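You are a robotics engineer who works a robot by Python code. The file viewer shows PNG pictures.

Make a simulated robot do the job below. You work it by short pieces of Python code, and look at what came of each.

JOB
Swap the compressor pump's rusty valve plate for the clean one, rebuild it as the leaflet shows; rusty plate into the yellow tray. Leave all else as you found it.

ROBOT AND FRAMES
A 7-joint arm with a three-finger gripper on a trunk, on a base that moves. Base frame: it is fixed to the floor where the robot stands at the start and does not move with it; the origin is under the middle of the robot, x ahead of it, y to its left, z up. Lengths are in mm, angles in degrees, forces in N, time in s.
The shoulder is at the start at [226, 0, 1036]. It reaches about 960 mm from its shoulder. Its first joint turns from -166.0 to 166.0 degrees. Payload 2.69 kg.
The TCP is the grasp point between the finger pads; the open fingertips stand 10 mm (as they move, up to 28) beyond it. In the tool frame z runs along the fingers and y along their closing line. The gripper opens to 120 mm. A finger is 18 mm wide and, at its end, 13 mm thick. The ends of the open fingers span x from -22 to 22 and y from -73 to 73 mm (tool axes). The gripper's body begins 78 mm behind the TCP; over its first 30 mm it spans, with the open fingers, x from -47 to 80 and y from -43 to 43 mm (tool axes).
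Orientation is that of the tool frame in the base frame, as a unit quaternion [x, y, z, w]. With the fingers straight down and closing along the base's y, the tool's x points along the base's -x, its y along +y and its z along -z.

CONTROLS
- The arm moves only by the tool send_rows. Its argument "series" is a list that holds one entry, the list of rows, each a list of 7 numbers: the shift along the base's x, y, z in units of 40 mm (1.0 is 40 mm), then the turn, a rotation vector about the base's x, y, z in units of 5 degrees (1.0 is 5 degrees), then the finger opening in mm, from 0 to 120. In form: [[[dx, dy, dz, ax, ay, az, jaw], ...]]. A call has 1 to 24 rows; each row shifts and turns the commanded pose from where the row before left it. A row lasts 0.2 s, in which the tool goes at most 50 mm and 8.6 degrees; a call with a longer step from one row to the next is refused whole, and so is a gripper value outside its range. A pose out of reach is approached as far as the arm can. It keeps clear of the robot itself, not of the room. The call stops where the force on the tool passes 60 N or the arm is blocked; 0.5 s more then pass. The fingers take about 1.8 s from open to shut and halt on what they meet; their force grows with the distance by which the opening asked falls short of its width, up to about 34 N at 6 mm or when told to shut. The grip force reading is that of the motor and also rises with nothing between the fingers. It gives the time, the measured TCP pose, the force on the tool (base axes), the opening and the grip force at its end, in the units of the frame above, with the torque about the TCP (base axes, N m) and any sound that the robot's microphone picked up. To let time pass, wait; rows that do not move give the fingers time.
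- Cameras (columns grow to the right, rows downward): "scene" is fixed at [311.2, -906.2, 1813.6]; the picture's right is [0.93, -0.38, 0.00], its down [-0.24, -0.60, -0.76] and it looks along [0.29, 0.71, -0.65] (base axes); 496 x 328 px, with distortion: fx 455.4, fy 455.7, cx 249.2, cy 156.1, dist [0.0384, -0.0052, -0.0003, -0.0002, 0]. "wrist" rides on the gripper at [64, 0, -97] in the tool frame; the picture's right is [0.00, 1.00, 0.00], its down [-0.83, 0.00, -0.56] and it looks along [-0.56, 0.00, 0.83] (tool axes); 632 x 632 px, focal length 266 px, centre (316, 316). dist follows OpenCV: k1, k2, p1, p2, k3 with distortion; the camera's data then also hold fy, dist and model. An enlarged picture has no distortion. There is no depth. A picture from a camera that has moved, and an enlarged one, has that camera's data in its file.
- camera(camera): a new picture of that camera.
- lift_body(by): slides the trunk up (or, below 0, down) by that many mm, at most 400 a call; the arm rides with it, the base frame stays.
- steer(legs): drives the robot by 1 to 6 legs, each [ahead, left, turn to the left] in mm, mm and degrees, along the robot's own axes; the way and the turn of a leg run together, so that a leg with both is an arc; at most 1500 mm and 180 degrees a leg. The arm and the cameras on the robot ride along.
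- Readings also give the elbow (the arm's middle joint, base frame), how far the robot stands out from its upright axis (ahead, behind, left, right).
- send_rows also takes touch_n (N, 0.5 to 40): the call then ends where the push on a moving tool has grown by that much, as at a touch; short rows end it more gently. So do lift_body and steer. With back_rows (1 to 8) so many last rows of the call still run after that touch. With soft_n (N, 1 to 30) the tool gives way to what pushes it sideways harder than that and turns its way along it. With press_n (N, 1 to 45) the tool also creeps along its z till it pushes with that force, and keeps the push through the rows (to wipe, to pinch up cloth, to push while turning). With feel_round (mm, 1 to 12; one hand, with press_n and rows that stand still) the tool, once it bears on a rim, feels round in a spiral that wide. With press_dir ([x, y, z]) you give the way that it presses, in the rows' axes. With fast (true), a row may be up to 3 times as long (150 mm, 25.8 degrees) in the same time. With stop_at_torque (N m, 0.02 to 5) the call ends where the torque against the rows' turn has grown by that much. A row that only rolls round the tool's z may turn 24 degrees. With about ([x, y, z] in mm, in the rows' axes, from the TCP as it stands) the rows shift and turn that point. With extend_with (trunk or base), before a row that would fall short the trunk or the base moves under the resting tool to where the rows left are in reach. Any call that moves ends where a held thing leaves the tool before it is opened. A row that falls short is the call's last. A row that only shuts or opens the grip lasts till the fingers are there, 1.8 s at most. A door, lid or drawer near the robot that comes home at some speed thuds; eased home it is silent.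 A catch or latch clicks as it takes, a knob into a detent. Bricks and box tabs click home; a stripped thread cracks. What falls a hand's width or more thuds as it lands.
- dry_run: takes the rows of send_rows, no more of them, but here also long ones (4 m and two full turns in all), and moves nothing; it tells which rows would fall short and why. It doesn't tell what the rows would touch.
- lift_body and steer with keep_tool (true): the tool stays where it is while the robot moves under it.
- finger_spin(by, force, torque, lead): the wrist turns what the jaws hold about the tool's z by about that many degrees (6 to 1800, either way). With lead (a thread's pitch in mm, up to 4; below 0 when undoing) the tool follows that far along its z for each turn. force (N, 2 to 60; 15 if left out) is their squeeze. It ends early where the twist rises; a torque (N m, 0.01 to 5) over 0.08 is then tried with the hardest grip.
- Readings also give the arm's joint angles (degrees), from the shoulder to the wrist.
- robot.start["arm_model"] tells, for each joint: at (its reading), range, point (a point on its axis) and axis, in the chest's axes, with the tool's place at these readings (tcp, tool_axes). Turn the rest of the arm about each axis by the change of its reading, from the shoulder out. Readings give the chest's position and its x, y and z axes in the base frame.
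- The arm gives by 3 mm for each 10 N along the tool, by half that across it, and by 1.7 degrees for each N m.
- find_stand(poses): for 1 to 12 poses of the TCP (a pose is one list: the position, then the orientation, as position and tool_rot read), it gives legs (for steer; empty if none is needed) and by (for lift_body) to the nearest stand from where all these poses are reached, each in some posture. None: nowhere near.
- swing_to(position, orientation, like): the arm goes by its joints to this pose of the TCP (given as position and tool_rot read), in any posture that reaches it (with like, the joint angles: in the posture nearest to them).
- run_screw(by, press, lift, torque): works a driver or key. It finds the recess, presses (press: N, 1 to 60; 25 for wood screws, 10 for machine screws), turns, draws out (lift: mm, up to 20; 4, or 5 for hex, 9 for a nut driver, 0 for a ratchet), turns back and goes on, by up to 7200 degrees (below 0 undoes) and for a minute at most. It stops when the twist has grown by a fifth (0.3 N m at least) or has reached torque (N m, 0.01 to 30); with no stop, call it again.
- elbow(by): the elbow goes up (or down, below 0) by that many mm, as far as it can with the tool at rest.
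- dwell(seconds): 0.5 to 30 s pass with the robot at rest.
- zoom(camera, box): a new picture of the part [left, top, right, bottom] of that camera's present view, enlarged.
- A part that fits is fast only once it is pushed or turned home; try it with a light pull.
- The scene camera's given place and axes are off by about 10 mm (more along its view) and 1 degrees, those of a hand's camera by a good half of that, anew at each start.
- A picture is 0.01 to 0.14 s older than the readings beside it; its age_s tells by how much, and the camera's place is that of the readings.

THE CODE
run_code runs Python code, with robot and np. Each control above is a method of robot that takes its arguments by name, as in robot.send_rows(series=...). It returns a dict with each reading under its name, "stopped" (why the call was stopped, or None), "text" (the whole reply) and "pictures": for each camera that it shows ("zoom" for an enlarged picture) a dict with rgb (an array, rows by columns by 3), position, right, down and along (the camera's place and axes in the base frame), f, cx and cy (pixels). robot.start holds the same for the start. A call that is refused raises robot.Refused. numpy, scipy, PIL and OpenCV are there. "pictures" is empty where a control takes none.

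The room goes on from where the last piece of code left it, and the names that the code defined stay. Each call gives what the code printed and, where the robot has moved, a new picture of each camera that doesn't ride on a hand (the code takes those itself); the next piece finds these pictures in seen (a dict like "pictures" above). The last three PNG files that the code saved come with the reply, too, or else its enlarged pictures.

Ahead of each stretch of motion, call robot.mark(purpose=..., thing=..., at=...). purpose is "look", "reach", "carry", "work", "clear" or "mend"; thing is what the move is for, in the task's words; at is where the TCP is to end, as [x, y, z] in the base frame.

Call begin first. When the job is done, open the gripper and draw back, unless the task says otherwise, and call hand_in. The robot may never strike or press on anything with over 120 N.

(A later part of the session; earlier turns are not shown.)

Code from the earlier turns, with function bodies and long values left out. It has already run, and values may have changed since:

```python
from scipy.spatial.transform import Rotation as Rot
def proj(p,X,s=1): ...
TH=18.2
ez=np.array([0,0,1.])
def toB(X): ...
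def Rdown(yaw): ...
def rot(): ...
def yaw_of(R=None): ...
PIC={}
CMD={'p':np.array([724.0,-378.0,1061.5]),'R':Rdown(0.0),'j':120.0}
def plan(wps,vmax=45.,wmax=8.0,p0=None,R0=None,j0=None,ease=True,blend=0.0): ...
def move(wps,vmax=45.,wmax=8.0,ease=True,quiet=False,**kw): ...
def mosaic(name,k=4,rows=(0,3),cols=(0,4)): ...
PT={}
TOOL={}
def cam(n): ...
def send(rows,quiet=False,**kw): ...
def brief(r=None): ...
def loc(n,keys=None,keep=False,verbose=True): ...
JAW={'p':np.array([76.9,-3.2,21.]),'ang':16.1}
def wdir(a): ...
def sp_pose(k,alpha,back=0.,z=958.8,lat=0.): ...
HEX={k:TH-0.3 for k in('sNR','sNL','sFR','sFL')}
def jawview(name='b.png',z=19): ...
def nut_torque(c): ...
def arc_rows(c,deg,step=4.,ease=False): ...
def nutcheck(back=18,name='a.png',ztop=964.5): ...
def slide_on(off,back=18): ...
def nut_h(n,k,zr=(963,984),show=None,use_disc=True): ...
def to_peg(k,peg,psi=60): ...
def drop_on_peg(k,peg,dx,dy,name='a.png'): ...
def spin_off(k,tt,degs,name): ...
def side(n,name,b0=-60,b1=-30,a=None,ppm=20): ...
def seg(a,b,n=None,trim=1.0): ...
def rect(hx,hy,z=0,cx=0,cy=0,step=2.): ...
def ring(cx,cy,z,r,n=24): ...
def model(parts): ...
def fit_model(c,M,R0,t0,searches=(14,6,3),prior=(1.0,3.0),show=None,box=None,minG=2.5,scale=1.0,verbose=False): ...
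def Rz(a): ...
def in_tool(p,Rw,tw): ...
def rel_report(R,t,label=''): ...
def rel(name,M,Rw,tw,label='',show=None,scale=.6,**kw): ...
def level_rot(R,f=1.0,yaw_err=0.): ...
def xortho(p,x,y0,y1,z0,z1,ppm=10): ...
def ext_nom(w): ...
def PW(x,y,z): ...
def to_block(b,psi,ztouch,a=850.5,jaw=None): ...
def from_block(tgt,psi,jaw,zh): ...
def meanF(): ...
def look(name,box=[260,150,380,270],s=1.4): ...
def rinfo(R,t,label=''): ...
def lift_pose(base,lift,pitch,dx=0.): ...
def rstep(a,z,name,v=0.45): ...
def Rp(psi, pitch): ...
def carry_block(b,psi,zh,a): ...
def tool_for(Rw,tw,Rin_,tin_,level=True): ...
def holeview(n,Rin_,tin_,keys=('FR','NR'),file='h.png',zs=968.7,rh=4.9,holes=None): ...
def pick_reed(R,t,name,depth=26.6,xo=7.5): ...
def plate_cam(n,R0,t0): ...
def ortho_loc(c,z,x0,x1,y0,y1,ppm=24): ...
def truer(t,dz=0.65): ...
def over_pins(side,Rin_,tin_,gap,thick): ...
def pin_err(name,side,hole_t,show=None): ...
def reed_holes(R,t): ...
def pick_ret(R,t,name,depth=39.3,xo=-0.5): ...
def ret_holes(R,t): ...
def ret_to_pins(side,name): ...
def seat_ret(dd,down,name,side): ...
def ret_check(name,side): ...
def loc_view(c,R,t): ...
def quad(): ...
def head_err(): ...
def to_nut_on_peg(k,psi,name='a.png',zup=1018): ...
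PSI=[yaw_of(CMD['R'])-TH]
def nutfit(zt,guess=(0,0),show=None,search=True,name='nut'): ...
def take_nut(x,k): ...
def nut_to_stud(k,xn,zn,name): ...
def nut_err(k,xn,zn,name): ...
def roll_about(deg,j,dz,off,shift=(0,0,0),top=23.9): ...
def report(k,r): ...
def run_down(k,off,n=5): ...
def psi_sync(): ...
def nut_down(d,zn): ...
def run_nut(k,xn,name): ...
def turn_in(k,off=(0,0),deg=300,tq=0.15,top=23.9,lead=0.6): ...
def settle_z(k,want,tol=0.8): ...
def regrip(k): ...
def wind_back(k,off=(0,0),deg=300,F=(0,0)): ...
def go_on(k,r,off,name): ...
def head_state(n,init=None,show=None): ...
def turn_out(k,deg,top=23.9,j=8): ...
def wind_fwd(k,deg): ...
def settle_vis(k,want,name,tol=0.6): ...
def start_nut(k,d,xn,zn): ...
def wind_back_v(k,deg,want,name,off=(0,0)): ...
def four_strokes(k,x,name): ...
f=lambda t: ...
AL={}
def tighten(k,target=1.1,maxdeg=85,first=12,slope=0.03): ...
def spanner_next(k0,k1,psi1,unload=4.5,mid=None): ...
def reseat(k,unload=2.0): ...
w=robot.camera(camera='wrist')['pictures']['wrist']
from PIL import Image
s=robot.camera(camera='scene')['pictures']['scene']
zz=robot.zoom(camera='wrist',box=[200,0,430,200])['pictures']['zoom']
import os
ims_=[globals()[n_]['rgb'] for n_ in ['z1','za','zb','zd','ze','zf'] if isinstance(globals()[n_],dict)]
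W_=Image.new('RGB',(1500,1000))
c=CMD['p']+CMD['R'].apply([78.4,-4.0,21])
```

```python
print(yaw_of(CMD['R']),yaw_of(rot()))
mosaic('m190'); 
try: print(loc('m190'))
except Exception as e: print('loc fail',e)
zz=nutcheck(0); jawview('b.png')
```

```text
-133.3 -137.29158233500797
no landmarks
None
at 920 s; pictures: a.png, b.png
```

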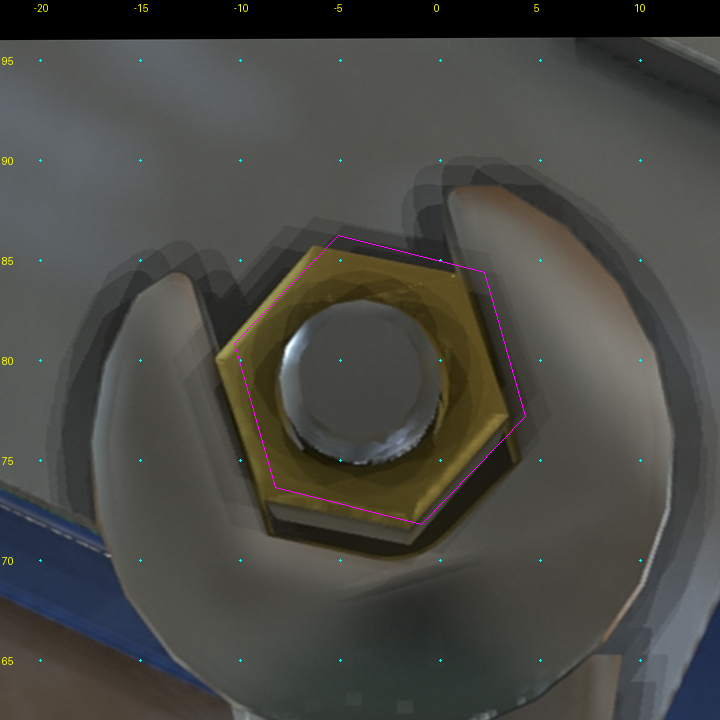

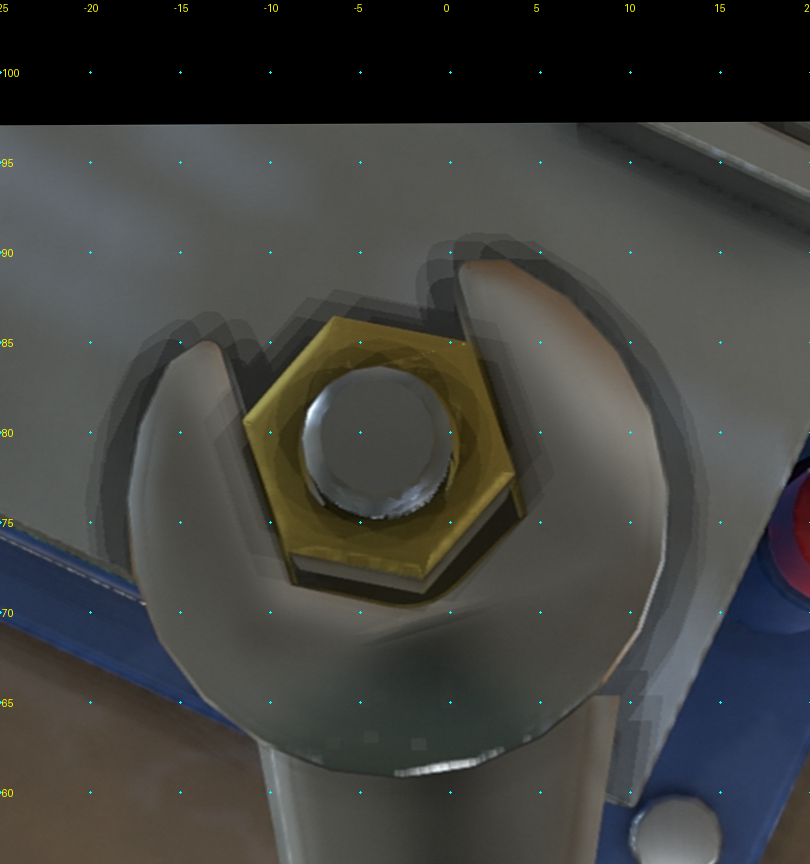

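```python
CMD['R']=Rdown(222.9); PSI[0]=222.9-TH
JAW['p']=np.array([78.8,-3.8,21.]); JAW['ang']=16.5
AL['sNR']=TH+PSI[0]+180+JAW['ang']; HEX['sNR']=(AL['sNR']-TH)%60; print(HEX)
k0='sNR'; k1='sFL'; psi1=29.4-JAW['ang']+120
p0=CMD['p']-17*wdir(AL[k0]); print(toB(p0))
robot.mark(purpose='clear',thing='nut (spanner off)',at=p0.tolist())
r=move([(p0,None,None,7)],ease=False,touch_n=10)
```

```text
{'sNR': 41.19999999999999, 'sNL': 52.517260725600465, 'sFR': 4.199999999999974, 'sFL': 29.4}
[ 704.8 -173.6  979.8]
t 921.0 B [ 704.4 -175.8  979.5] yaw -136.57 tilt -0.02 0.34 F(B) [-0.4 -0.3 -1.2] T [0.0, 0.01, -0.04] w 13.6 gf 33.5 stop None
    ['stops so far: 1, the hardest at 62 N']
    meas-cmd(B) [-0.4 -2.3 -0.3] cmdB [ 704.8 -173.6  979.8] q [62.5, 101.2, -51.0, 145.6, 129.2, -100.6, -132.4] elb [ 575.8 -501.5 1123.9]
at 921 s; pictures: scene
```

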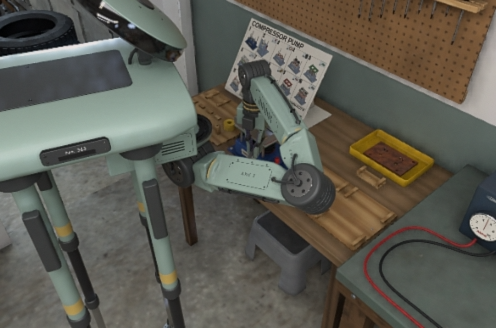

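```python
p1=CMD['p'].copy(); p1[2]=1014
AL[k1]=TH+psi1+180+JAW['ang']; p,y=sp_pose(k1,AL[k1],18); p2=p.copy(); p2[2]=1012
wps=[(p1,None,None,18),(p2,y),(p,y,None,11)]
print(toB(p),y-TH)
print(robot.dry_run(series=[plan(wps)[0][:24]])['text'])
robot.mark(purpose='reach',thing='nut (spanner on)',at=sp_pose(k1,AL[k1],0)[0].tolist())
move(wps); PSI[0]=psi1; zz=nutcheck(18)
mosaic('m191'); loc('m191'); head_state('m191')
Image.fromarray(PIC['m191']['rgb']).resize((1264,948),Image.LANCZOS).save('b.png')
```

```text
[791.5  56.4 979.8] 132.90000000000003
every row is in reach
t 924.5 B [792.7  55.4 980.7] yaw 151.98 tilt 0.57 0.05 F(B) [-0.1  1.2  3.2] T [-0.16, -0.21, -0.06] w 13.6 gf 33.9 stop None
    ['stops so far: 1, the hardest at 62 N']
    meas-cmd(B) [ 1.2 -1.   0.9] cmdB [791.5  56.4 979.8] q [12.6, 110.3, -70.6, 122.2, 116.8, -94.5, -37.9] elb [ 798.4 -304.4 1173.5]
m191 true [792.21, 54.58, 980.74] yaw 151.94 true-cmd [0.71, -1.78, 0.94] true-meas [-0.4 -0.8  0. ] {'sNL': [0.1, -0.0], 'post': [-0.2, -0.0]}
m191 c [824.69, -73.02, 952.87] psi -0.39 pitch(up at rear) -1.25 roll -0.47
   head top at studs {'NL': 953.24, 'NR': 954.08, 'FL': 951.51, 'FR': 952.63}
at 925 s; pictures: scene, a.png, b.png
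```

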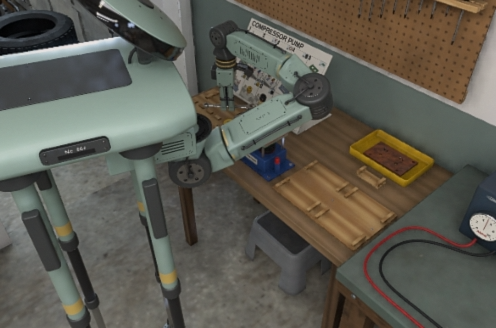

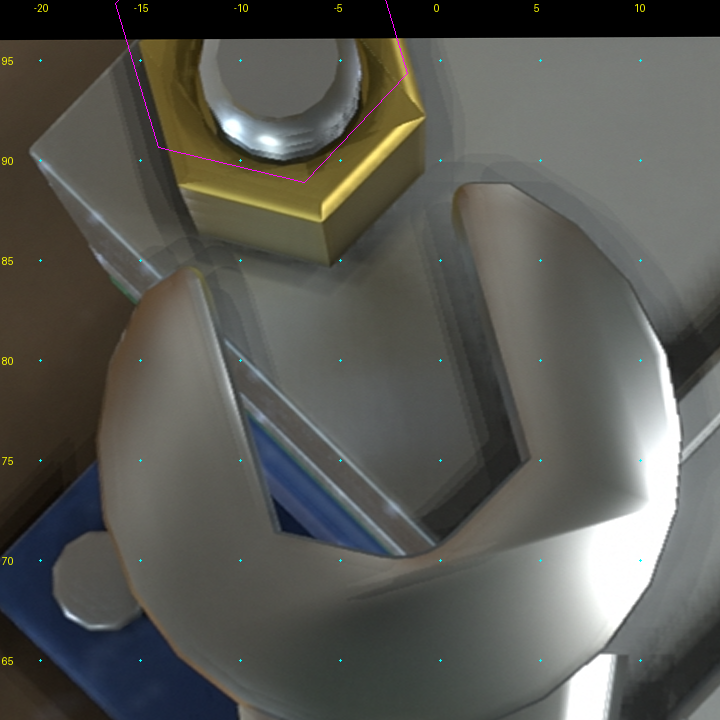

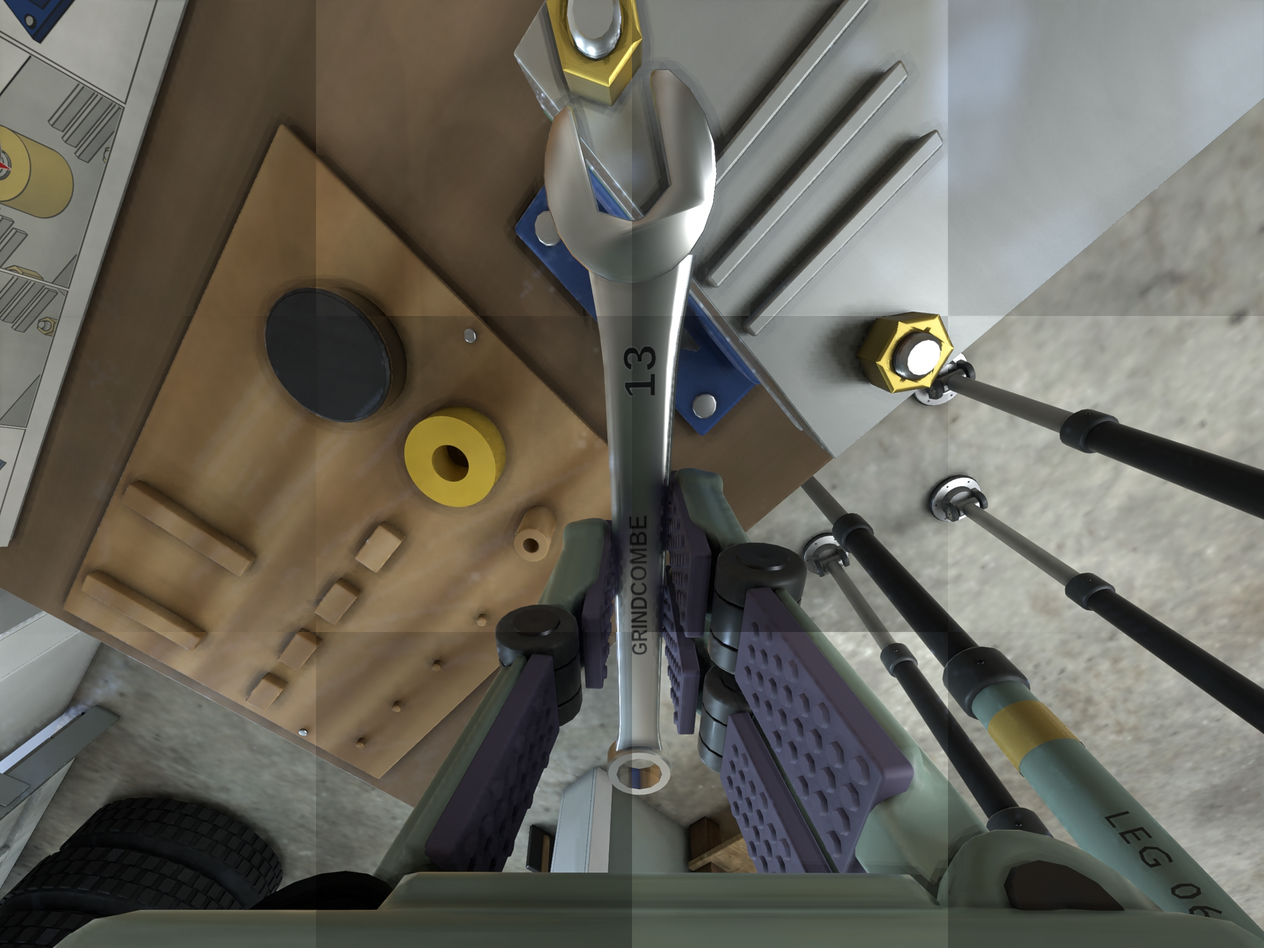

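```python
a=np.radians(-JAW['ang']); d=np.array([np.cos(a),np.sin(a),0]); off=np.array([-1.6,0.8,0.]); lat=off-d*(off@d)
p1=CMD['p']+CMD['R'].apply(lat+d*2)+1.8*ez; p2=CMD['p']+CMD['R'].apply(off+d*18)+1.5*ez
r=move([(p1,None),(p2,None)],vmax=4.0,ease=False,touch_n=8)
zz=nutcheck(0); print(nut_torque(CMD['p']+CMD['R'].apply(JAW['p'])))
```

```text
t 925.9 B [806.3  46.5 980.7] yaw 152.12 tilt 0.24 0.39 F(B) [ 1.2  0.  -1. ] T [-0.03, 0.0, 0.02] w 13.6 gf 34.0 stop None
    ['stops so far: 1, the hardest at 62 N']
    meas-cmd(B) [ 0.9 -1.3 -0.6] cmdB [805.3  47.8 981.3] q [13.9, 109.1, -70.6, 120.9, 116.1, -95.4, -40.6] elb [ 793.  -313.3 1164.7]
-0.0449790734611359
at 926 s; pictures: scene, a.png
```

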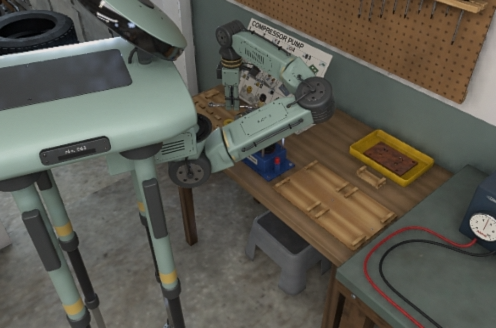

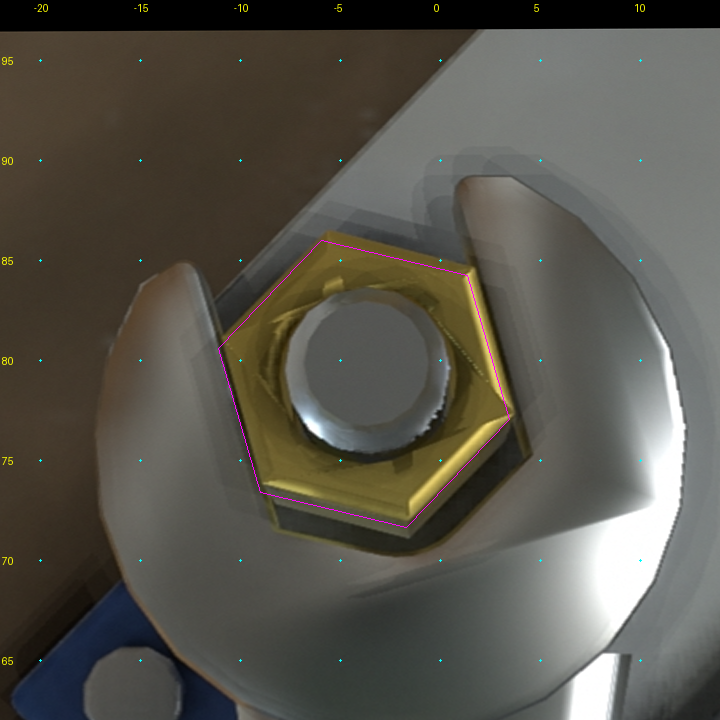

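```python
def tighten2(k,target=1.1,maxdeg=80,first=20,step=2.2,guard=9,mark=True):
    c=CMD['p']+CMD['R'].apply(JAW['p']); y0=psi_sync(); T=nut_torque(c); hist=[(0,T)]; tot=0; slope=0.025
    if mark: robot.mark(purpose='work',thing='nut (tighten with the spanner)',at=(c+Rot.from_euler('z',-min(40,maxdeg),degrees=True).apply(CMD['p']-c)).tolist())
    while tot<maxdeg-0.5:
        dg=first if tot==0 else float(np.clip((target+0.05-T)/slope*0.8,2.0,24)); dg=min(dg,maxdeg-tot)
        r=send(arc_rows(c,-dg,step),quiet=True,touch_n=guard); t1=y0-psi_sync(); T=nut_torque(c)
        if T>0.3 and t1-tot>0.5: slope=max(0.022,(T-hist[-1][1])/(t1-tot))
        tot=t1; hist.append((tot,T))
        print('  %.1f deg  %.2f N m'%(tot,T),'F',toB(r['wrist_force']),'T',r['torque'],'w',r['grip_width'],'yaw %.1f'%(yaw_of(rot())-TH),r['stopped'],[l for l in r['text'].split('\n') if 'heard' in l or 'sound' in l])
        if T>=target or r['stopped']: break
    AL[k]=TH+PSI[0]+180+JAW['ang']; return tot,T
cFL=CMD['p']+CMD['R'].apply(JAW['p'])
print(tighten2('sFL',1.1,70)); zz=nutcheck(0)
```

```text
20.0 deg  0.30 N m F [-1.8 -1.9  0.2] T [-0.03, 0.08, 0.11] w 13.6 yaw 114.0 None []
  44.0 deg  0.66 N m F [-6.7  0.2 -2.4] T [0.15, 0.11, 0.14] w 13.6 yaw 90.2 None []
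  61.9 deg  0.98 N m F [-7.4  1.4 -2.5] T [0.19, 0.23, 0.38] w 13.6 yaw 72.9 None []
  68.2 deg  1.09 N m F [-6.7  3.9 -0.9] T [0.07, 0.2, 0.48] w 13.6 yaw 66.9 None []
  70.0 deg  1.19 N m F [-5.8  5.1 -0.4] T [0.08, 0.2, 0.61] w 13.6 yaw 65.2 None []
(np.float64(70.00000000000001), np.float64(1.1895742648402043))
at 935 s; pictures: scene, a.png
```

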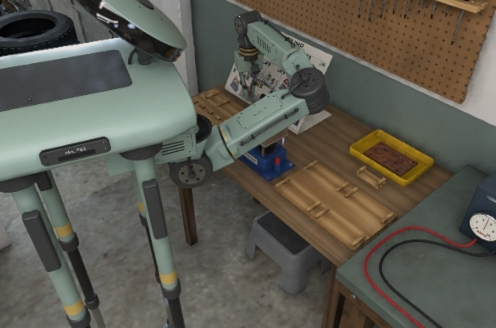

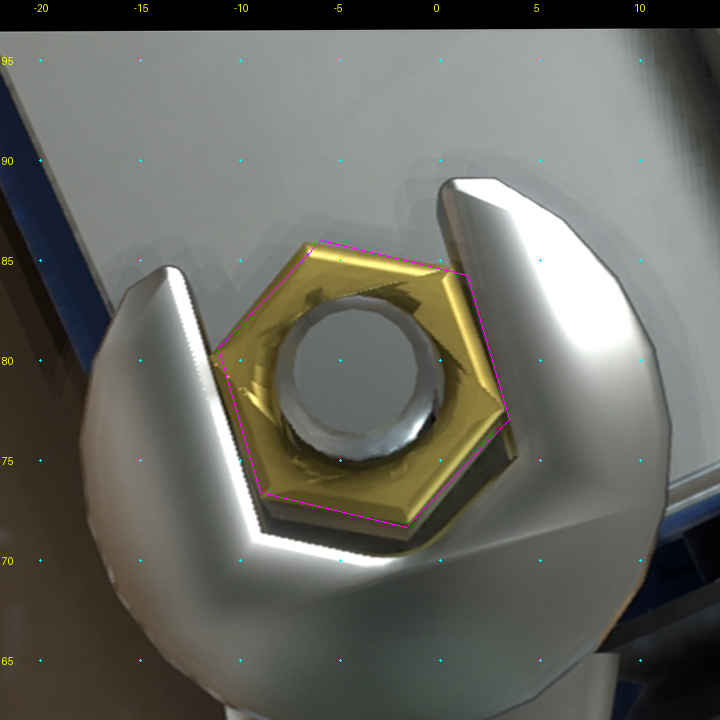

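```python
def spanner_off(k0,unload):
    c=CMD['p']+CMD['R'].apply(JAW['p'])
    robot.mark(purpose='clear',thing='nut (spanner off)',at=(CMD['p']-17*wdir(AL[k0])).tolist())
    if unload: send(arc_rows(c,unload,2.5),quiet=True)
    psi_sync(); AL[k0]=TH+PSI[0]+180+JAW['ang']; print('left on nut: %.2f'%nut_torque(c)); HEX[k0]=(yaw_of(rot())+180+JAW['ang']-TH)%60
    r=move([(CMD['p']-17*wdir(AL[k0]),None,None,7)],ease=False,quiet=True)
    brief(); return np.linalg.norm(r['wrist_force'])<5
def spanner_over(k1,psi1,dz=1.5):
    p1=CMD['p'].copy(); p1[2]=1014; wps=[(p1,None,None,18)]
    AL[k1]=TH+psi1+180+JAW['ang']; p,y=sp_pose(k1,AL[k1],18); p[2]+=dz; p2=p.copy(); p2[2]=1012
    n=max(1,int(np.ceil(abs(psi1-PSI[0])/100))); y0=PSI[0]
    for i in range(1,n+1): wps.append((p1+(p2-p1)*i/n+3*ez*(i<n),TH+y0+(psi1-y0)*i/n))
    wps.append((p,y,None,11)); rows=plan(wps)[0]
    t=robot.dry_run(series=[rows[:24]])['text']; print(len(rows),t,toB(p))
    if 'every row' not in t: return None
    robot.mark(purpose='reach',thing='nut (spanner on)',at=sp_pose(k1,AL[k1],0)[0].tolist())
    move(wps); PSI[0]=psi1; return nutcheck(18)
ok=spanner_off('sFL',4.5); print(HEX)
if ok: zz=spanner_over('sNL',52.5-JAW['ang']+120)
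```

```text
left on nut: 0.01
t 936.7 B [893.8  81.4 981.5] yaw 86.60 tilt 0.26 -0.01 F(B) [ 1.   0.2 -1.4] T [0.01, 0.01, -0.02] w 13.6 gf 34.0 stop None
    ['stops so far: 1, the hardest at 62 N']
{'sNR': 41.19999999999999, 'sNL': 52.517260725600465, 'sFR': 4.199999999999974, 'sFL': np.float64(24.326357132680016)}
17 every row is in reach [695.8  12.5 981.3]
t 940.6 B [696.6  10.2 980.7] yaw 175.07 tilt 0.40 0.09 F(B) [ 0.9 -0.4 -1.2] T [0.03, 0.05, -0.02] w 13.6 gf 34.3 stop None
    ['stops so far: 1, the hardest at 62 N']
    meas-cmd(B) [ 0.8 -2.3 -0.6] cmdB [695.8  12.5 981.3] q [16.2, 104.8, -58.5, 138.2, 123.2, -98.3, -46.4] elb [ 793.  -331.3 1143.5]
at 941 s; pictures: scene, a.png
```

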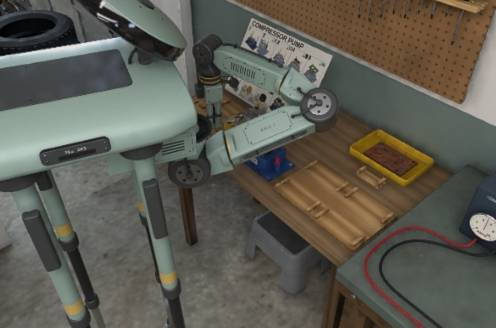

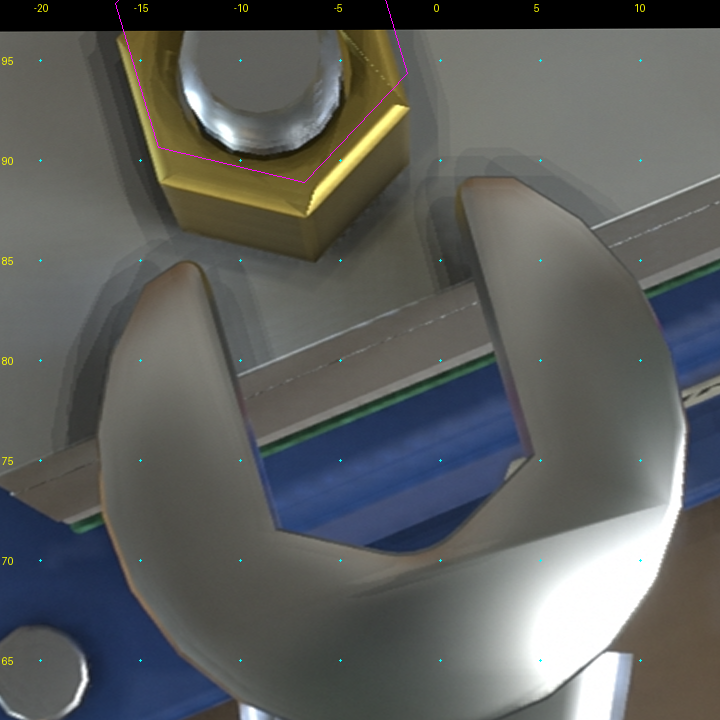

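```python
JAW['p']=np.array([79.0,-3.4,21.]); JAW['ang']=16.2
r=slide_on((-1.6,-0.2))
if not r['stopped']:
    zz=nutcheck(0,'b.png')
    print(tighten2('sNL',1.1,40,first=7,step=1.8,guard=10)); zz=nutcheck(0)
```

```text
t 941.7 B [714.    8.3 981.5] yaw 175.19 tilt 0.30 0.13 F(B) [-0.2  0.2 -1.2] T [-0.01, -0.01, 0.02] w 13.6 gf 34.1 stop None
    ['stops so far: 1, the hardest at 62 N']
    meas-cmd(B) [ 1.7 -2.6  0.2] cmdB [712.3  10.9 981.3] q [16.7, 103.8, -59.4, 136.4, 121.6, -99.6, -49.0] elb [ 794.3 -338.9 1138.2]
  7.0 deg  1.01 N m F [-0.9 -4.6  0.3] T [-0.17, 0.14, 0.66] w 13.6 yaw 151.0 None []
  9.0 deg  1.05 N m F [-2.6 -4.4  0.5] T [-0.02, 0.09, 0.65] w 13.6 yaw 149.4 None []
  12.8 deg  1.10 N m F [-2.8 -3.5  0.9] T [-0.19, -0.03, 0.75] w 13.6 yaw 145.6 None []
  14.8 deg  1.20 N m F [-4.2 -7.3  0.5] T [-0.07, 0.03, 0.55] w 14.1 yaw 143.6 None []
(np.float64(14.775339630226455), np.float64(1.201921407982888))
at 946 s; pictures: scene, b.png, a.png
```

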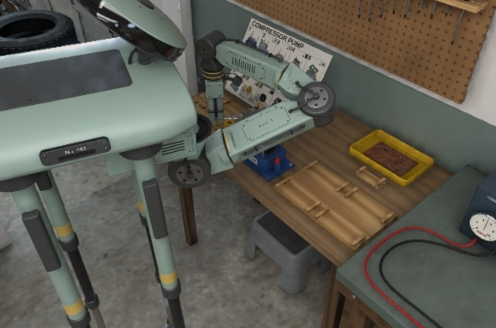

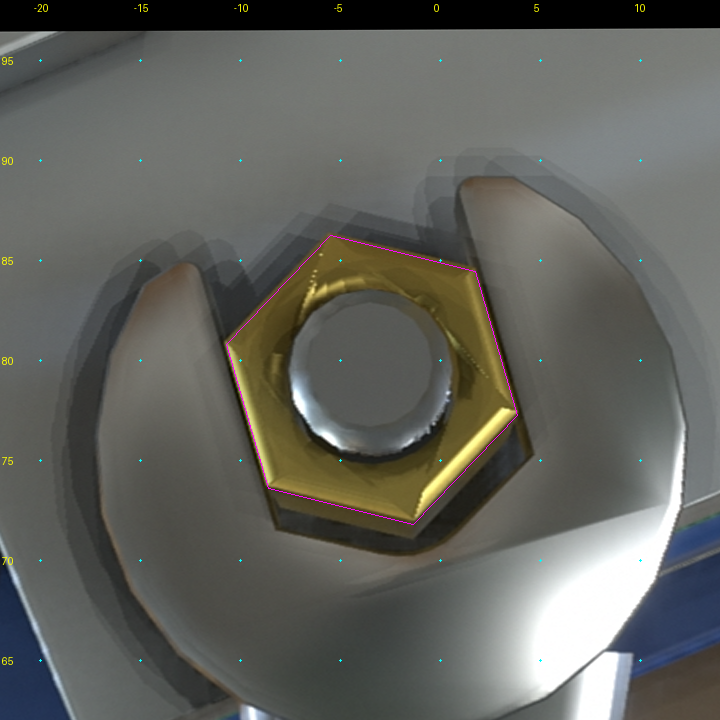

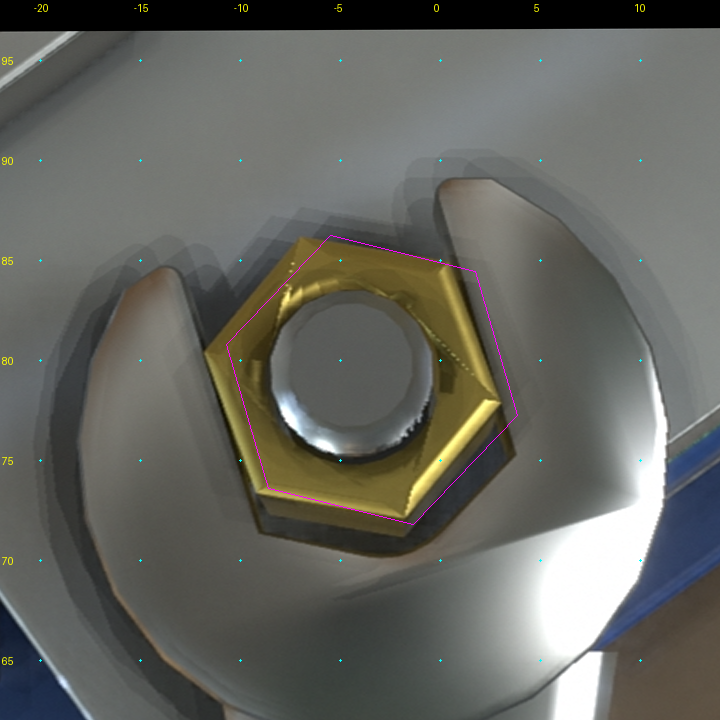

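```python
ok=spanner_off('sNL',4.5); print(HEX)
if ok: zz=spanner_over('sNR',42.5-JAW['ang']+120-0.7)
mosaic('m192'); loc('m192'); head_state('m192')
Image.fromarray(PIC['m192']['rgb']).resize((1264,948),Image.LANCZOS).save('b.png')
```

```text
left on nut: -0.05
t 947.3 B [702.8  27.6 981.2] yaw 164.82 tilt 0.15 0.57 F(B) [-0.2 -0.2 -1.3] T [-0.01, -0.01, 0.01] w 13.6 gf 34.0 stop None
    ['stops so far: 1, the hardest at 62 N']
{'sNR': 41.19999999999999, 'sNL': np.float64(42.82494846997412), 'sFR': 4.199999999999974, 'sFL': np.float64(24.326357132680016)}
9 every row is in reach [702.1 -79.1 981.3]
t 949.3 B [703.5 -81.8 980.9] yaw 164.94 tilt 0.15 0.05 F(B) [-0.3 -0.3  0.2] T [0.03, 0.04, -0.01] w 13.6 gf 34.0 stop None
    ['stops so far: 1, the hardest at 62 N']
    meas-cmd(B) [ 1.4 -2.8 -0.4] cmdB [702.1 -79.1 981.3] q [38.0, 102.6, -52.8, 144.0, 127.8, -99.5, -51.4] elb [ 708.5 -436.2 1131.2]
m192 true [703.14, -81.45, 982.15] yaw 165.00 true-cmd [0.99, -2.38, 0.85] true-meas [-0.4  0.4  1.3] {'sNL': [-0.2, -0.1], 'post': [-0.0, 0.6]}
m192 c [824.57, -73.46, 950.77] psi -0.21 pitch(up at rear) -0.35 roll 1.91
   head top at studs {'NL': 952.79, 'NR': 949.16, 'FL': 952.71, 'FR': 948.44}
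at 949 s; pictures: scene, a.png, b.png
```

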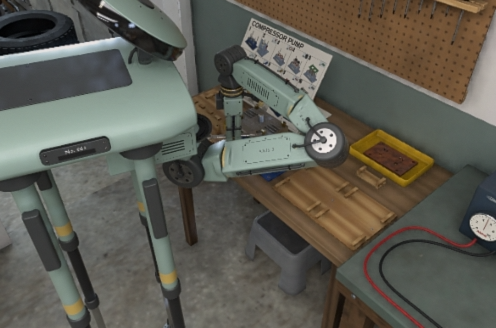

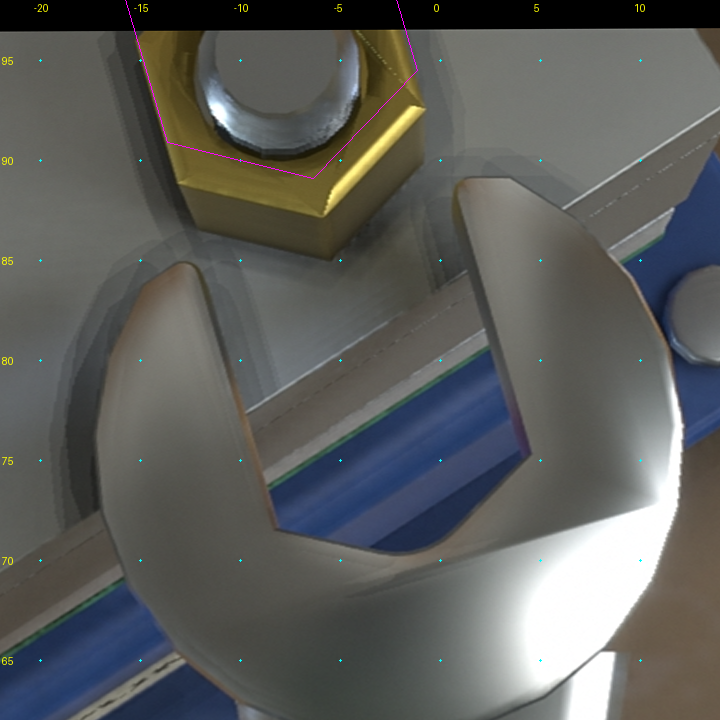

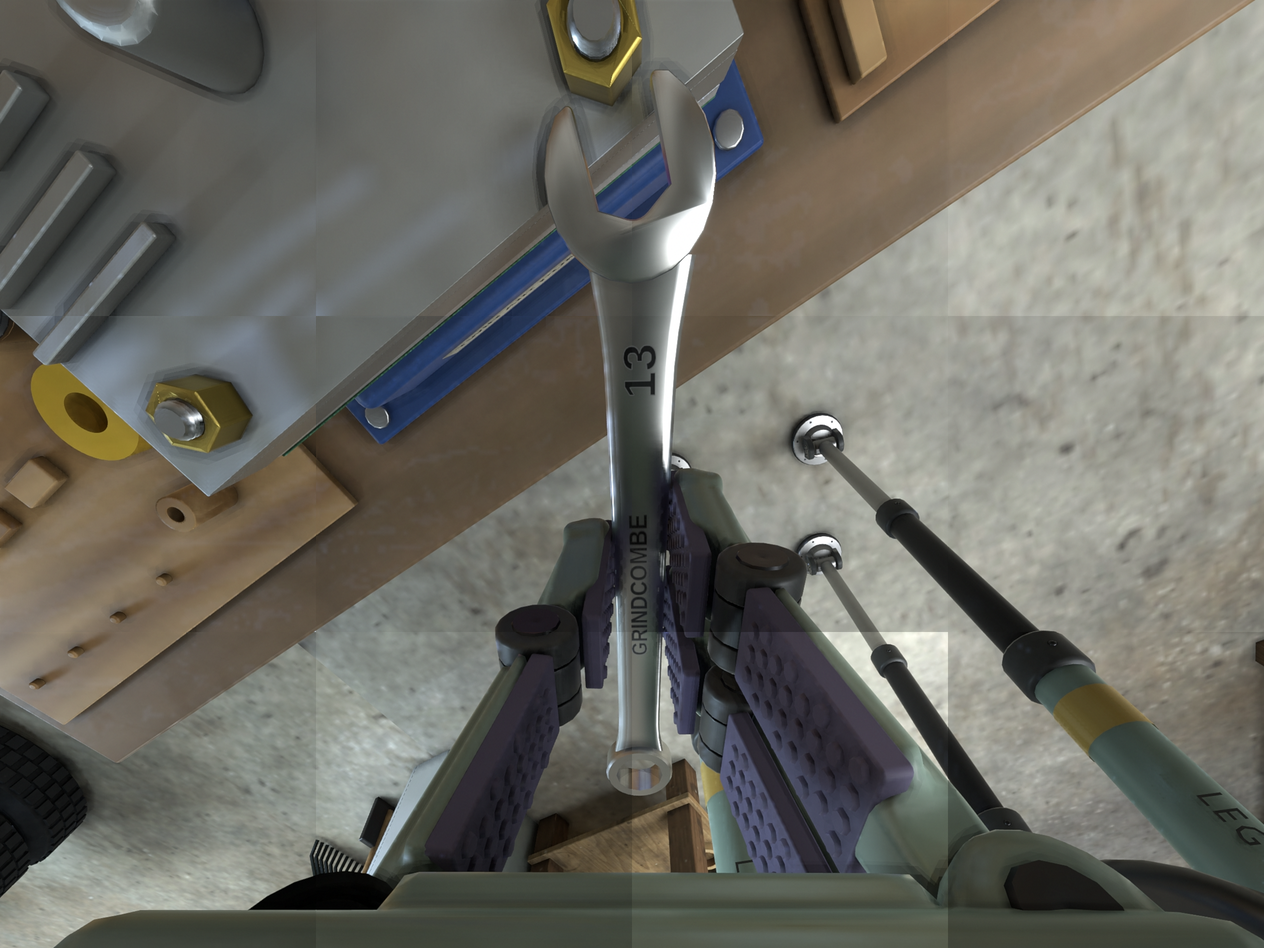

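```python
r=slide_on((-1.7,0.4))
if not r['stopped']:
    zz0=nutcheck(0,'b.png'); y00=yaw_of(rot())-TH
    c=CMD['p']+CMD['R'].apply(JAW['p'])
    robot.mark(purpose='work',thing='nut (light try that it holds)',at=(c+Rot.from_euler('z',5,degrees=True).apply(CMD['p']-c)).tolist())
    r=send(arc_rows(c,5.0,1.7),touch_n=8); psi_sync(); print('T nut %.2f'%nut_torque(c),'turned',yaw_of(rot())-TH-y00)
    zz=nutcheck(0)
```

```text
t 950.5 B [719.1 -86.5 981.5] yaw 164.83 tilt 0.15 0.31 F(B) [ 1.3 -0.6 -1.3] T [0.0, 0.0, 0.0] w 13.6 gf 34.4 stop None
    ['stops so far: 1, the hardest at 62 N']
    meas-cmd(B) [ 1.4 -2.5  0.2] cmdB [717.6 -84.1 981.3] q [38.4, 101.5, -54.2, 142.3, 125.7, -100.8, -53.8] elb [ 708.8 -437.3 1128.1]
t 951.6 B [716.7 -91.  981.9] yaw 169.56 tilt 0.39 0.33 F(B) [ 1.   0.7 -1.6] T [0.04, 0.04, -0.19] w 13.6 gf 34.2 stop None
    ['stops so far: 1, the hardest at 62 N']
    meas-cmd(B) [ 2.5 -0.9  0.6] cmdB [714.2 -90.1 981.3] q [41.3, 103.8, -53.8, 142.9, 127.2, -98.7, -60.5] elb [ 691.  -445.1 1138.1]
T nut -0.27 turned 4.734326646176072
at 952 s; pictures: scene, b.png, a.png
```

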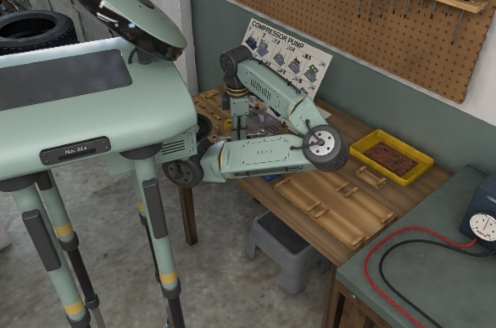

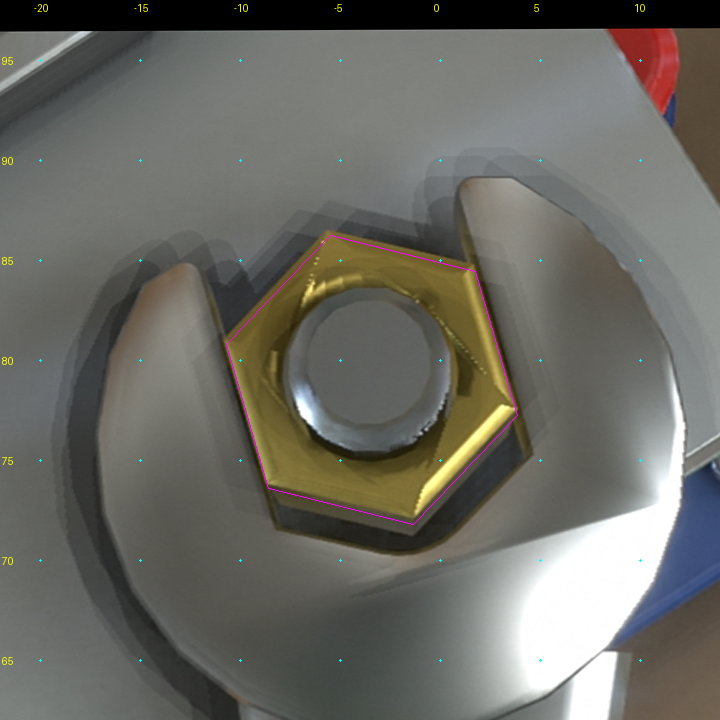

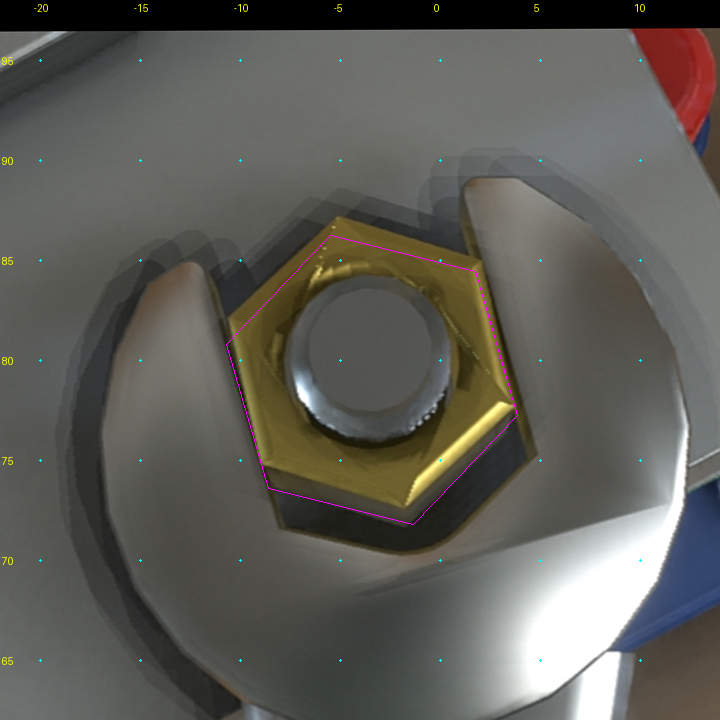

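```python
r=send(arc_rows(c,2.5,1.25),touch_n=8); psi_sync(); print('T nut %.2f'%nut_torque(c),'turned',yaw_of(rot())-TH-y00)
zz=nutcheck(0)
```

```text
t 952.5 B [713.3 -94.9 981.1] yaw 171.98 tilt 0.28 0.38 F(B) [ 0.7  0.7 -0.1] T [0.03, 0.02, -0.27] w 13.6 gf 33.9 stop None
    ['stops so far: 1, the hardest at 62 N']
    meas-cmd(B) [ 0.6 -1.8 -0.2] cmdB [712.7 -93.2 981.3] q [41.4, 102.7, -53.4, 143.2, 127.1, -99.6, -62.7] elb [ 691.4 -446.  1134.5]
T nut -0.34 turned 7.150264485130407
at 953 s; pictures: scene, a.png
```

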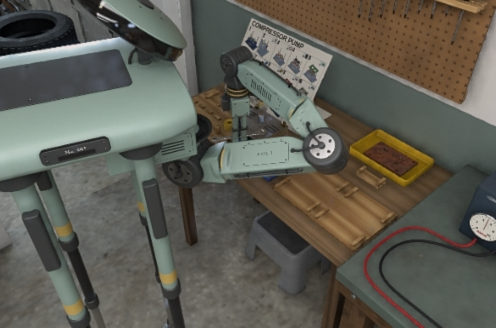

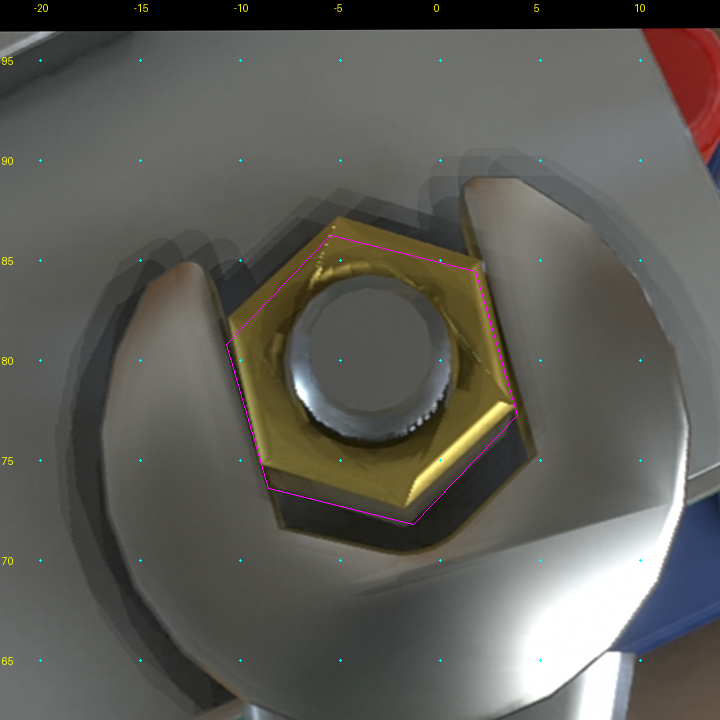

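```python
robot.mark(purpose='work',thing='nut (tighten with the spanner)',at=(c+Rot.from_euler('z',-24,degrees=True).apply(CMD['p']-c)).tolist())
r=send(arc_rows(c,-14,1.75),touch_n=7); psi_sync(); print('T nut %.2f'%nut_torque(c),'turned',yaw_of(rot())-TH-y00)
zz=nutcheck(0)
```

```text
t 954.7 B [720.9 -81.5 980.7] yaw 161.47 tilt 0.05 0.10 F(B) [-2.8 -4.7  1.3] T [0.07, 0.04, 0.33] w 13.6 gf 34.2 stop stopped in row 8: the force on the tool changed by as much as was asked; the commanded pose now lies on the row's line, as far along as the tool got
    ['stops so far: 1, the hardest at 62 N']
    meas-cmd(B) [ 1.1 -0.9 -0.6] cmdB [719.8 -80.7 981.3] q [40.7, 106.8, -55.8, 141.6, 127.1, -96.2, -53.3] elb [ 691.7 -437.8 1159.9]
T nut 0.75 turned -3.354792991349285
at 955 s; pictures: scene, a.png
```

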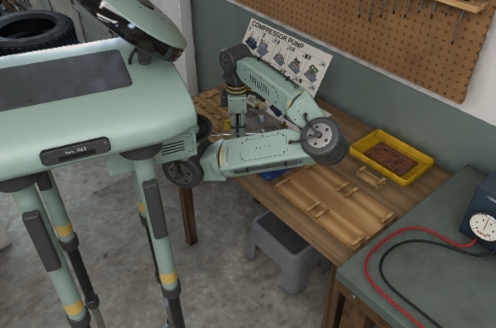

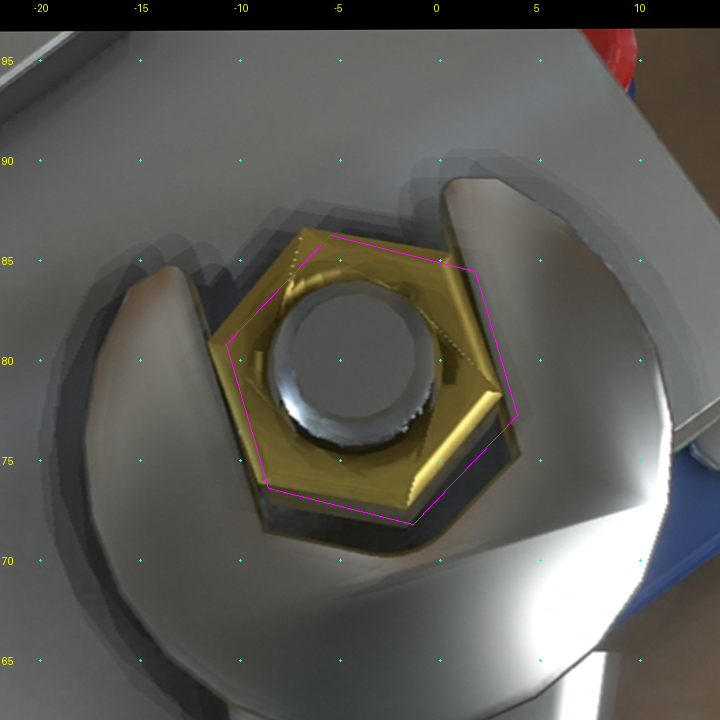

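```python
for n_ in ['NUT','TURNED','HS','ONSTUD','PITCH','HEX','EZ']:
    print(n_, str(globals()[n_])[:1200])
for n_ in ['m%d'%i for i in range(140,193)]:
    p_=PIC[n_]; print(n_, toB(p_['tcp']).tolist(), 'psi %.0f'%(yaw_of(p_['R'])-TH), 'w',p_['w'], n_ in TOOL)
```

```text
NUT {'sFR': 964.7680555555556, 'sNR': 964.6253472222222, 'sFL': 964.51875, 'sNL': 964.5704861111111}
TURNED {'sFR': 1503, 'sNR': 1596.1, 'sFL': 1453.8, 'sNL': 1438.9}
HS (Rotation.from_matrix(array([[ 1. , -0.3,  0. ],
                            [ 0.3,  0.9, -0.1],
                            [-0. ,  0.1,  1. ]])), array([806.1, 188.2, 951.6]))
ONSTUD []
PITCH 1.25
HEX {'sNR': 41.19999999999999, 'sNL': np.float64(42.82494846997412), 'sFR': 4.199999999999974, 'sFL': np.float64(24.326357132680016)}
EZ [np.float64(2.2064872344204574)]
m140 [825.3750502933478, -72.7320861329673, 991.9] psi 90 w 98.2 False
m141 [825.1225888993405, -72.8596135595698, 950.9] psi 90 w 98.2 True
m142 [824.5864326194745, -73.20966561792724, 946.2] psi 90 w 98.2 True
m143 [825.7251023517053, -73.26824241283326, 944.8] psi 90 w 107.6 True
m144 [919.7997145260099, -457.8930171534292, 862.7] psi 89 w 110.0 False
m145 [918.7482616213389, -455.9683232065227, 865.0] psi 90 w 98.1 False
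m146 [826.0478111070079, -74.84807121977758, 1004.3] psi 90 w 98.1 False
m147 [824.3339712254672, -73.33719304452968, 957.4] psi 90 w 98.1 True
m148 [825.5650447036528, -72.79455311666977, 958.1] psi 90 w 108.3 True
m149 [865.0740210695259, -137.3649084395336, 1006.2] psi -152 w 13.1 True
m150 [865.0427875776746, -137.45990564468605, 1002.3] psi -152 w 13.1 True
m151 [863.426538360484, -136.61271117590658, 991.4] psi -152 w 13.1 True
m152 [862.9229123020681, -137.18399113642022, 990.0] psi -92 w 13.1 True
m153 [862.6730443672583, -137.94396877763992, 987.8] psi -93 w 12.1 True
m154 [862.6730443672583, -137.94396877763992, 989.5] psi -92 w 12.1 True
m155 [862.8617420479644, -137.69021065403373, 988.8] psi -92 w 12.1 True
m156 [786.9236274875367, -127.24977210925158, 1002.4] psi -144 w 12.0 True
m157 [786.764866569083, -127.0923079203967, 988.0] psi 18 w 11.8 True
m158 [785.9723587064134, -126.62121208343075, 996.1] psi -162 w 7.1 True
m159 [787.8358823992162, -126.07597869637317, 990.3] psi -174 w 12.8 True
m160 [859.5069031053756, -137.00826075170198, 989.9] psi 151 w 21.6 True
m161 [862.1030611363434, -137.75656782653257, 992.6] psi -193 w 7.2 True
m162 [862.5142834488045, -137.78650458878496, 992.0] psi -77 w 7.9 True
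m163 [862.4882368753484, -139.14640222317192, 986.3] psi -78 w 20.0 True
m164 [862.8031652530583, -138.8288803862645, 986.6] psi -6 w 12.8 True
m165 [861.5968416187299, -137.69539757242887, 984.6] psi -62 w 12.1 True
m166 [862.5481103998534, -138.3239575982498, 983.1] psi -4 w 12.1 True
m167 [862.7342146213618, -137.43774926002635, 989.1] psi -69 w 20.3 True
m168 [862.5455169406557, -137.69150738363248, 989.5] psi -178 w 12.7 True
m169 [861.4094406676224, -138.2653808033437, 988.2] psi 134 w 19.9 True
m170 [862.3581159895484, -138.26149061454728, 989.2] psi -155 w 11.9 True
m171 [787.5834210052088, -126.20350612297568, 991.9] psi -137 w 20.1 True
m172 [786.732336347633, -126.87108001824052, 988.5] psi -77 w 11.9 True
m173 [786.1623531167182, -126.68367906713317, 990.0] psi -137 w 20.3 True
m174 [786.2248201004206, -126.49368465682824, 990.5] psi 18 w 11.8 True
m175 [786.634745683283, -126.20739631177209, 988.5] psi -55 w 11.8 True
m176 [786.9197372987403, -126.30109678732573, 988.7] psi 1 w 11.8 True
m177 [861.4529516814264, -10.065388187151722, 1003.5] psi -134 w 12.9 True
m178 [863.939848481655, -7.303985589736271, 988.9] psi -74 w 11.9 True
m179 [864.1324363511575, -7.99890278805593, 990.0] psi -134 w 20.5 True
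m180 [863.821398162244, -9.265099946889185, 987.4] psi -31 w 11.9 True
m181 [784.5151414187993, -18.0336597683671, 1005.0] psi -126 w 13.0 True
m182 [787.3676510325708, -19.603114738521057, 990.4] psi -66 w 12.3 True
m183 [788.0625682308906, -19.410526869018568, 990.6] psi -126 w 20.2 True
m184 [787.0839561467122, -19.825639370276015, 990.0] psi -8 w 11.8 True
m185 [1021.9323549128235, -386.1009997168241, 852.0] psi 89 w 25.4 False
m186 [1023.8727215963956, -381.1598483192971, 840.0] psi 90 w 13.2 False
m187 [1023.2728016032285, -381.3836696806508, 863.9] psi 90 w 13.2 False
m188 [717.3874829047688, -158.81010475268866, 980.4] psi -167 w 19.3 False
m189 [716.5077582145394, -160.20512606772323, 978.6] psi -157 w 13.6 False
m190 [718.0042603827204, -162.69720978634695, 980.0] psi -155 w 13.6 False
m191 [792.657380844059, 55.396810318251156, 980.7] psi 134 w 13.6 True
m192 [703.5371649816933, -81.83316863913751, 980.9] psi 147 w 13.6 True
at 955 s; pictures: none, as the robot has not moved
```

```python
for n_ in ['m156','m157','m158','m159','m171','m173','m174','m175','m176','m177','m178','m179','m180','m181','m182','m183','m184','m191','m192']:
    c_=cam(n_); H_,W__=c_['rgb'].shape[:2]; out=[]
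    for k_ in ['sFR','sNR','sFL','sNL']:
        X_=PT[k_]; 
        if (X_-c_['position'])@c_['along']<20 or np.linalg.norm((X_-PIC[n_]['tcp'])[:2])<20: continue
        u_,v_=proj(c_,X_)
        if 80<u_<W__-80 and 80<v_<H_-300:
            try:
                h_,ax_=nut_h(n_,k_,(960,970)); out.append((k_,h_['z'],h_['ang'],h_['score'],None if ax_ is None else np.round(ax_[:2],1).tolist(),int(np.linalg.norm((X_-c_['position'])[:2]))))
            except Exception as e_: out.append((k_,'err'))
    print(n_,[tuple(float(x) if isinstance(x,np.floating) else x for x in o) for o in out])
```

```text
m156 [('sFR', 964.64, 43.9, 0.75, None, 55), ('sNL', 968.9, 18.0, 0.48, None, 85)]
m157 [('sFR', 964.52, 21.5, 0.95, None, 135), ('sNL', 964.57, 3.5, 0.73, None, 142)]
m158 [('sFR', 961.15, 15.4, 0.46, None, 37), ('sNL', 967.19, 25.2, 0.7, None, 104)]
m159 [('sFR', 965.85, 1.9, 0.95, None, 23), ('sNL', 969.39, 59.6, 1.03, None, 117)]
m171 [('sFR', 968.54, 50.1, 0.56, None, 63), ('sNL', 969.31, 43.0, 0.57, None, 77)]
m173 [('sFR', 967.58, 41.5, 0.55, None, 64), ('sNL', 968.49, 2.1, 0.6, None, 76)]
m174 [('sFR', 966.23, 15.8, 1.13, None, 134), ('sNL', 968.47, 33.4, 0.72, None, 142)]
m175 [('sFR', 967.33, 22.3, 0.97, None, 128), ('sNL', 964.98, 35.5, 0.36, None, 70)]
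m176 [('sFR', 969.75, 59.8, 1.0, None, 138), ('sFL', 969.49, 2.9, 0.81, None, 184), ('sNL', 968.96, 37.0, 0.7, None, 127)]
m177 [('sFR', 968.98, 33.1, 0.6, None, 179), ('sNL', 969.17, 9.6, 0.82, None, 128)]
m178 [('sNR', 966.53, 10.3, 0.89, None, 186), ('sNL', 968.47, 5.9, 0.74, None, 89)]
m179 [('sNL', 961.83, 16.4, 0.8, None, 130)]
m180 [('sFR', 964.73, 36.3, 0.99, None, 168), ('sNR', 967.99, 2.5, 0.91, None, 150), ('sNL', 963.26, 44.8, 0.58, None, 46)]
m181 [('sFR', 963.22, 46.4, 0.8, None, 176), ('sNR', 961.99, 26.8, 1.11, None, 162), ('sFL', 969.15, 0.1, 0.71, None, 60)]
m182 [('sFL', 964.56, 50.1, 0.84, None, 113)]
m183 [('sFR', 963.96, 47.2, 0.99, None, 175), ('sNR', 965.82, 29.3, 0.98, None, 163), ('sFL', 964.78, 10.6, 0.53, None, 58)]
m184 [('sFR', 967.53, 48.1, 0.83, None, 185), ('sNR', 969.49, 53.3, 0.72, None, 128), ('sFL', 963.42, 59.7, 1.15, None, 138)]
m191 [('sNL', 969.48, 14.8, 0.56, None, 56)]
m192 [('sNL', 969.27, 44.9, 0.65, None, 100)]
at 955 s; pictures: 3450_zoom.png, 3451_zoom.png, 3452_zoom.png
```

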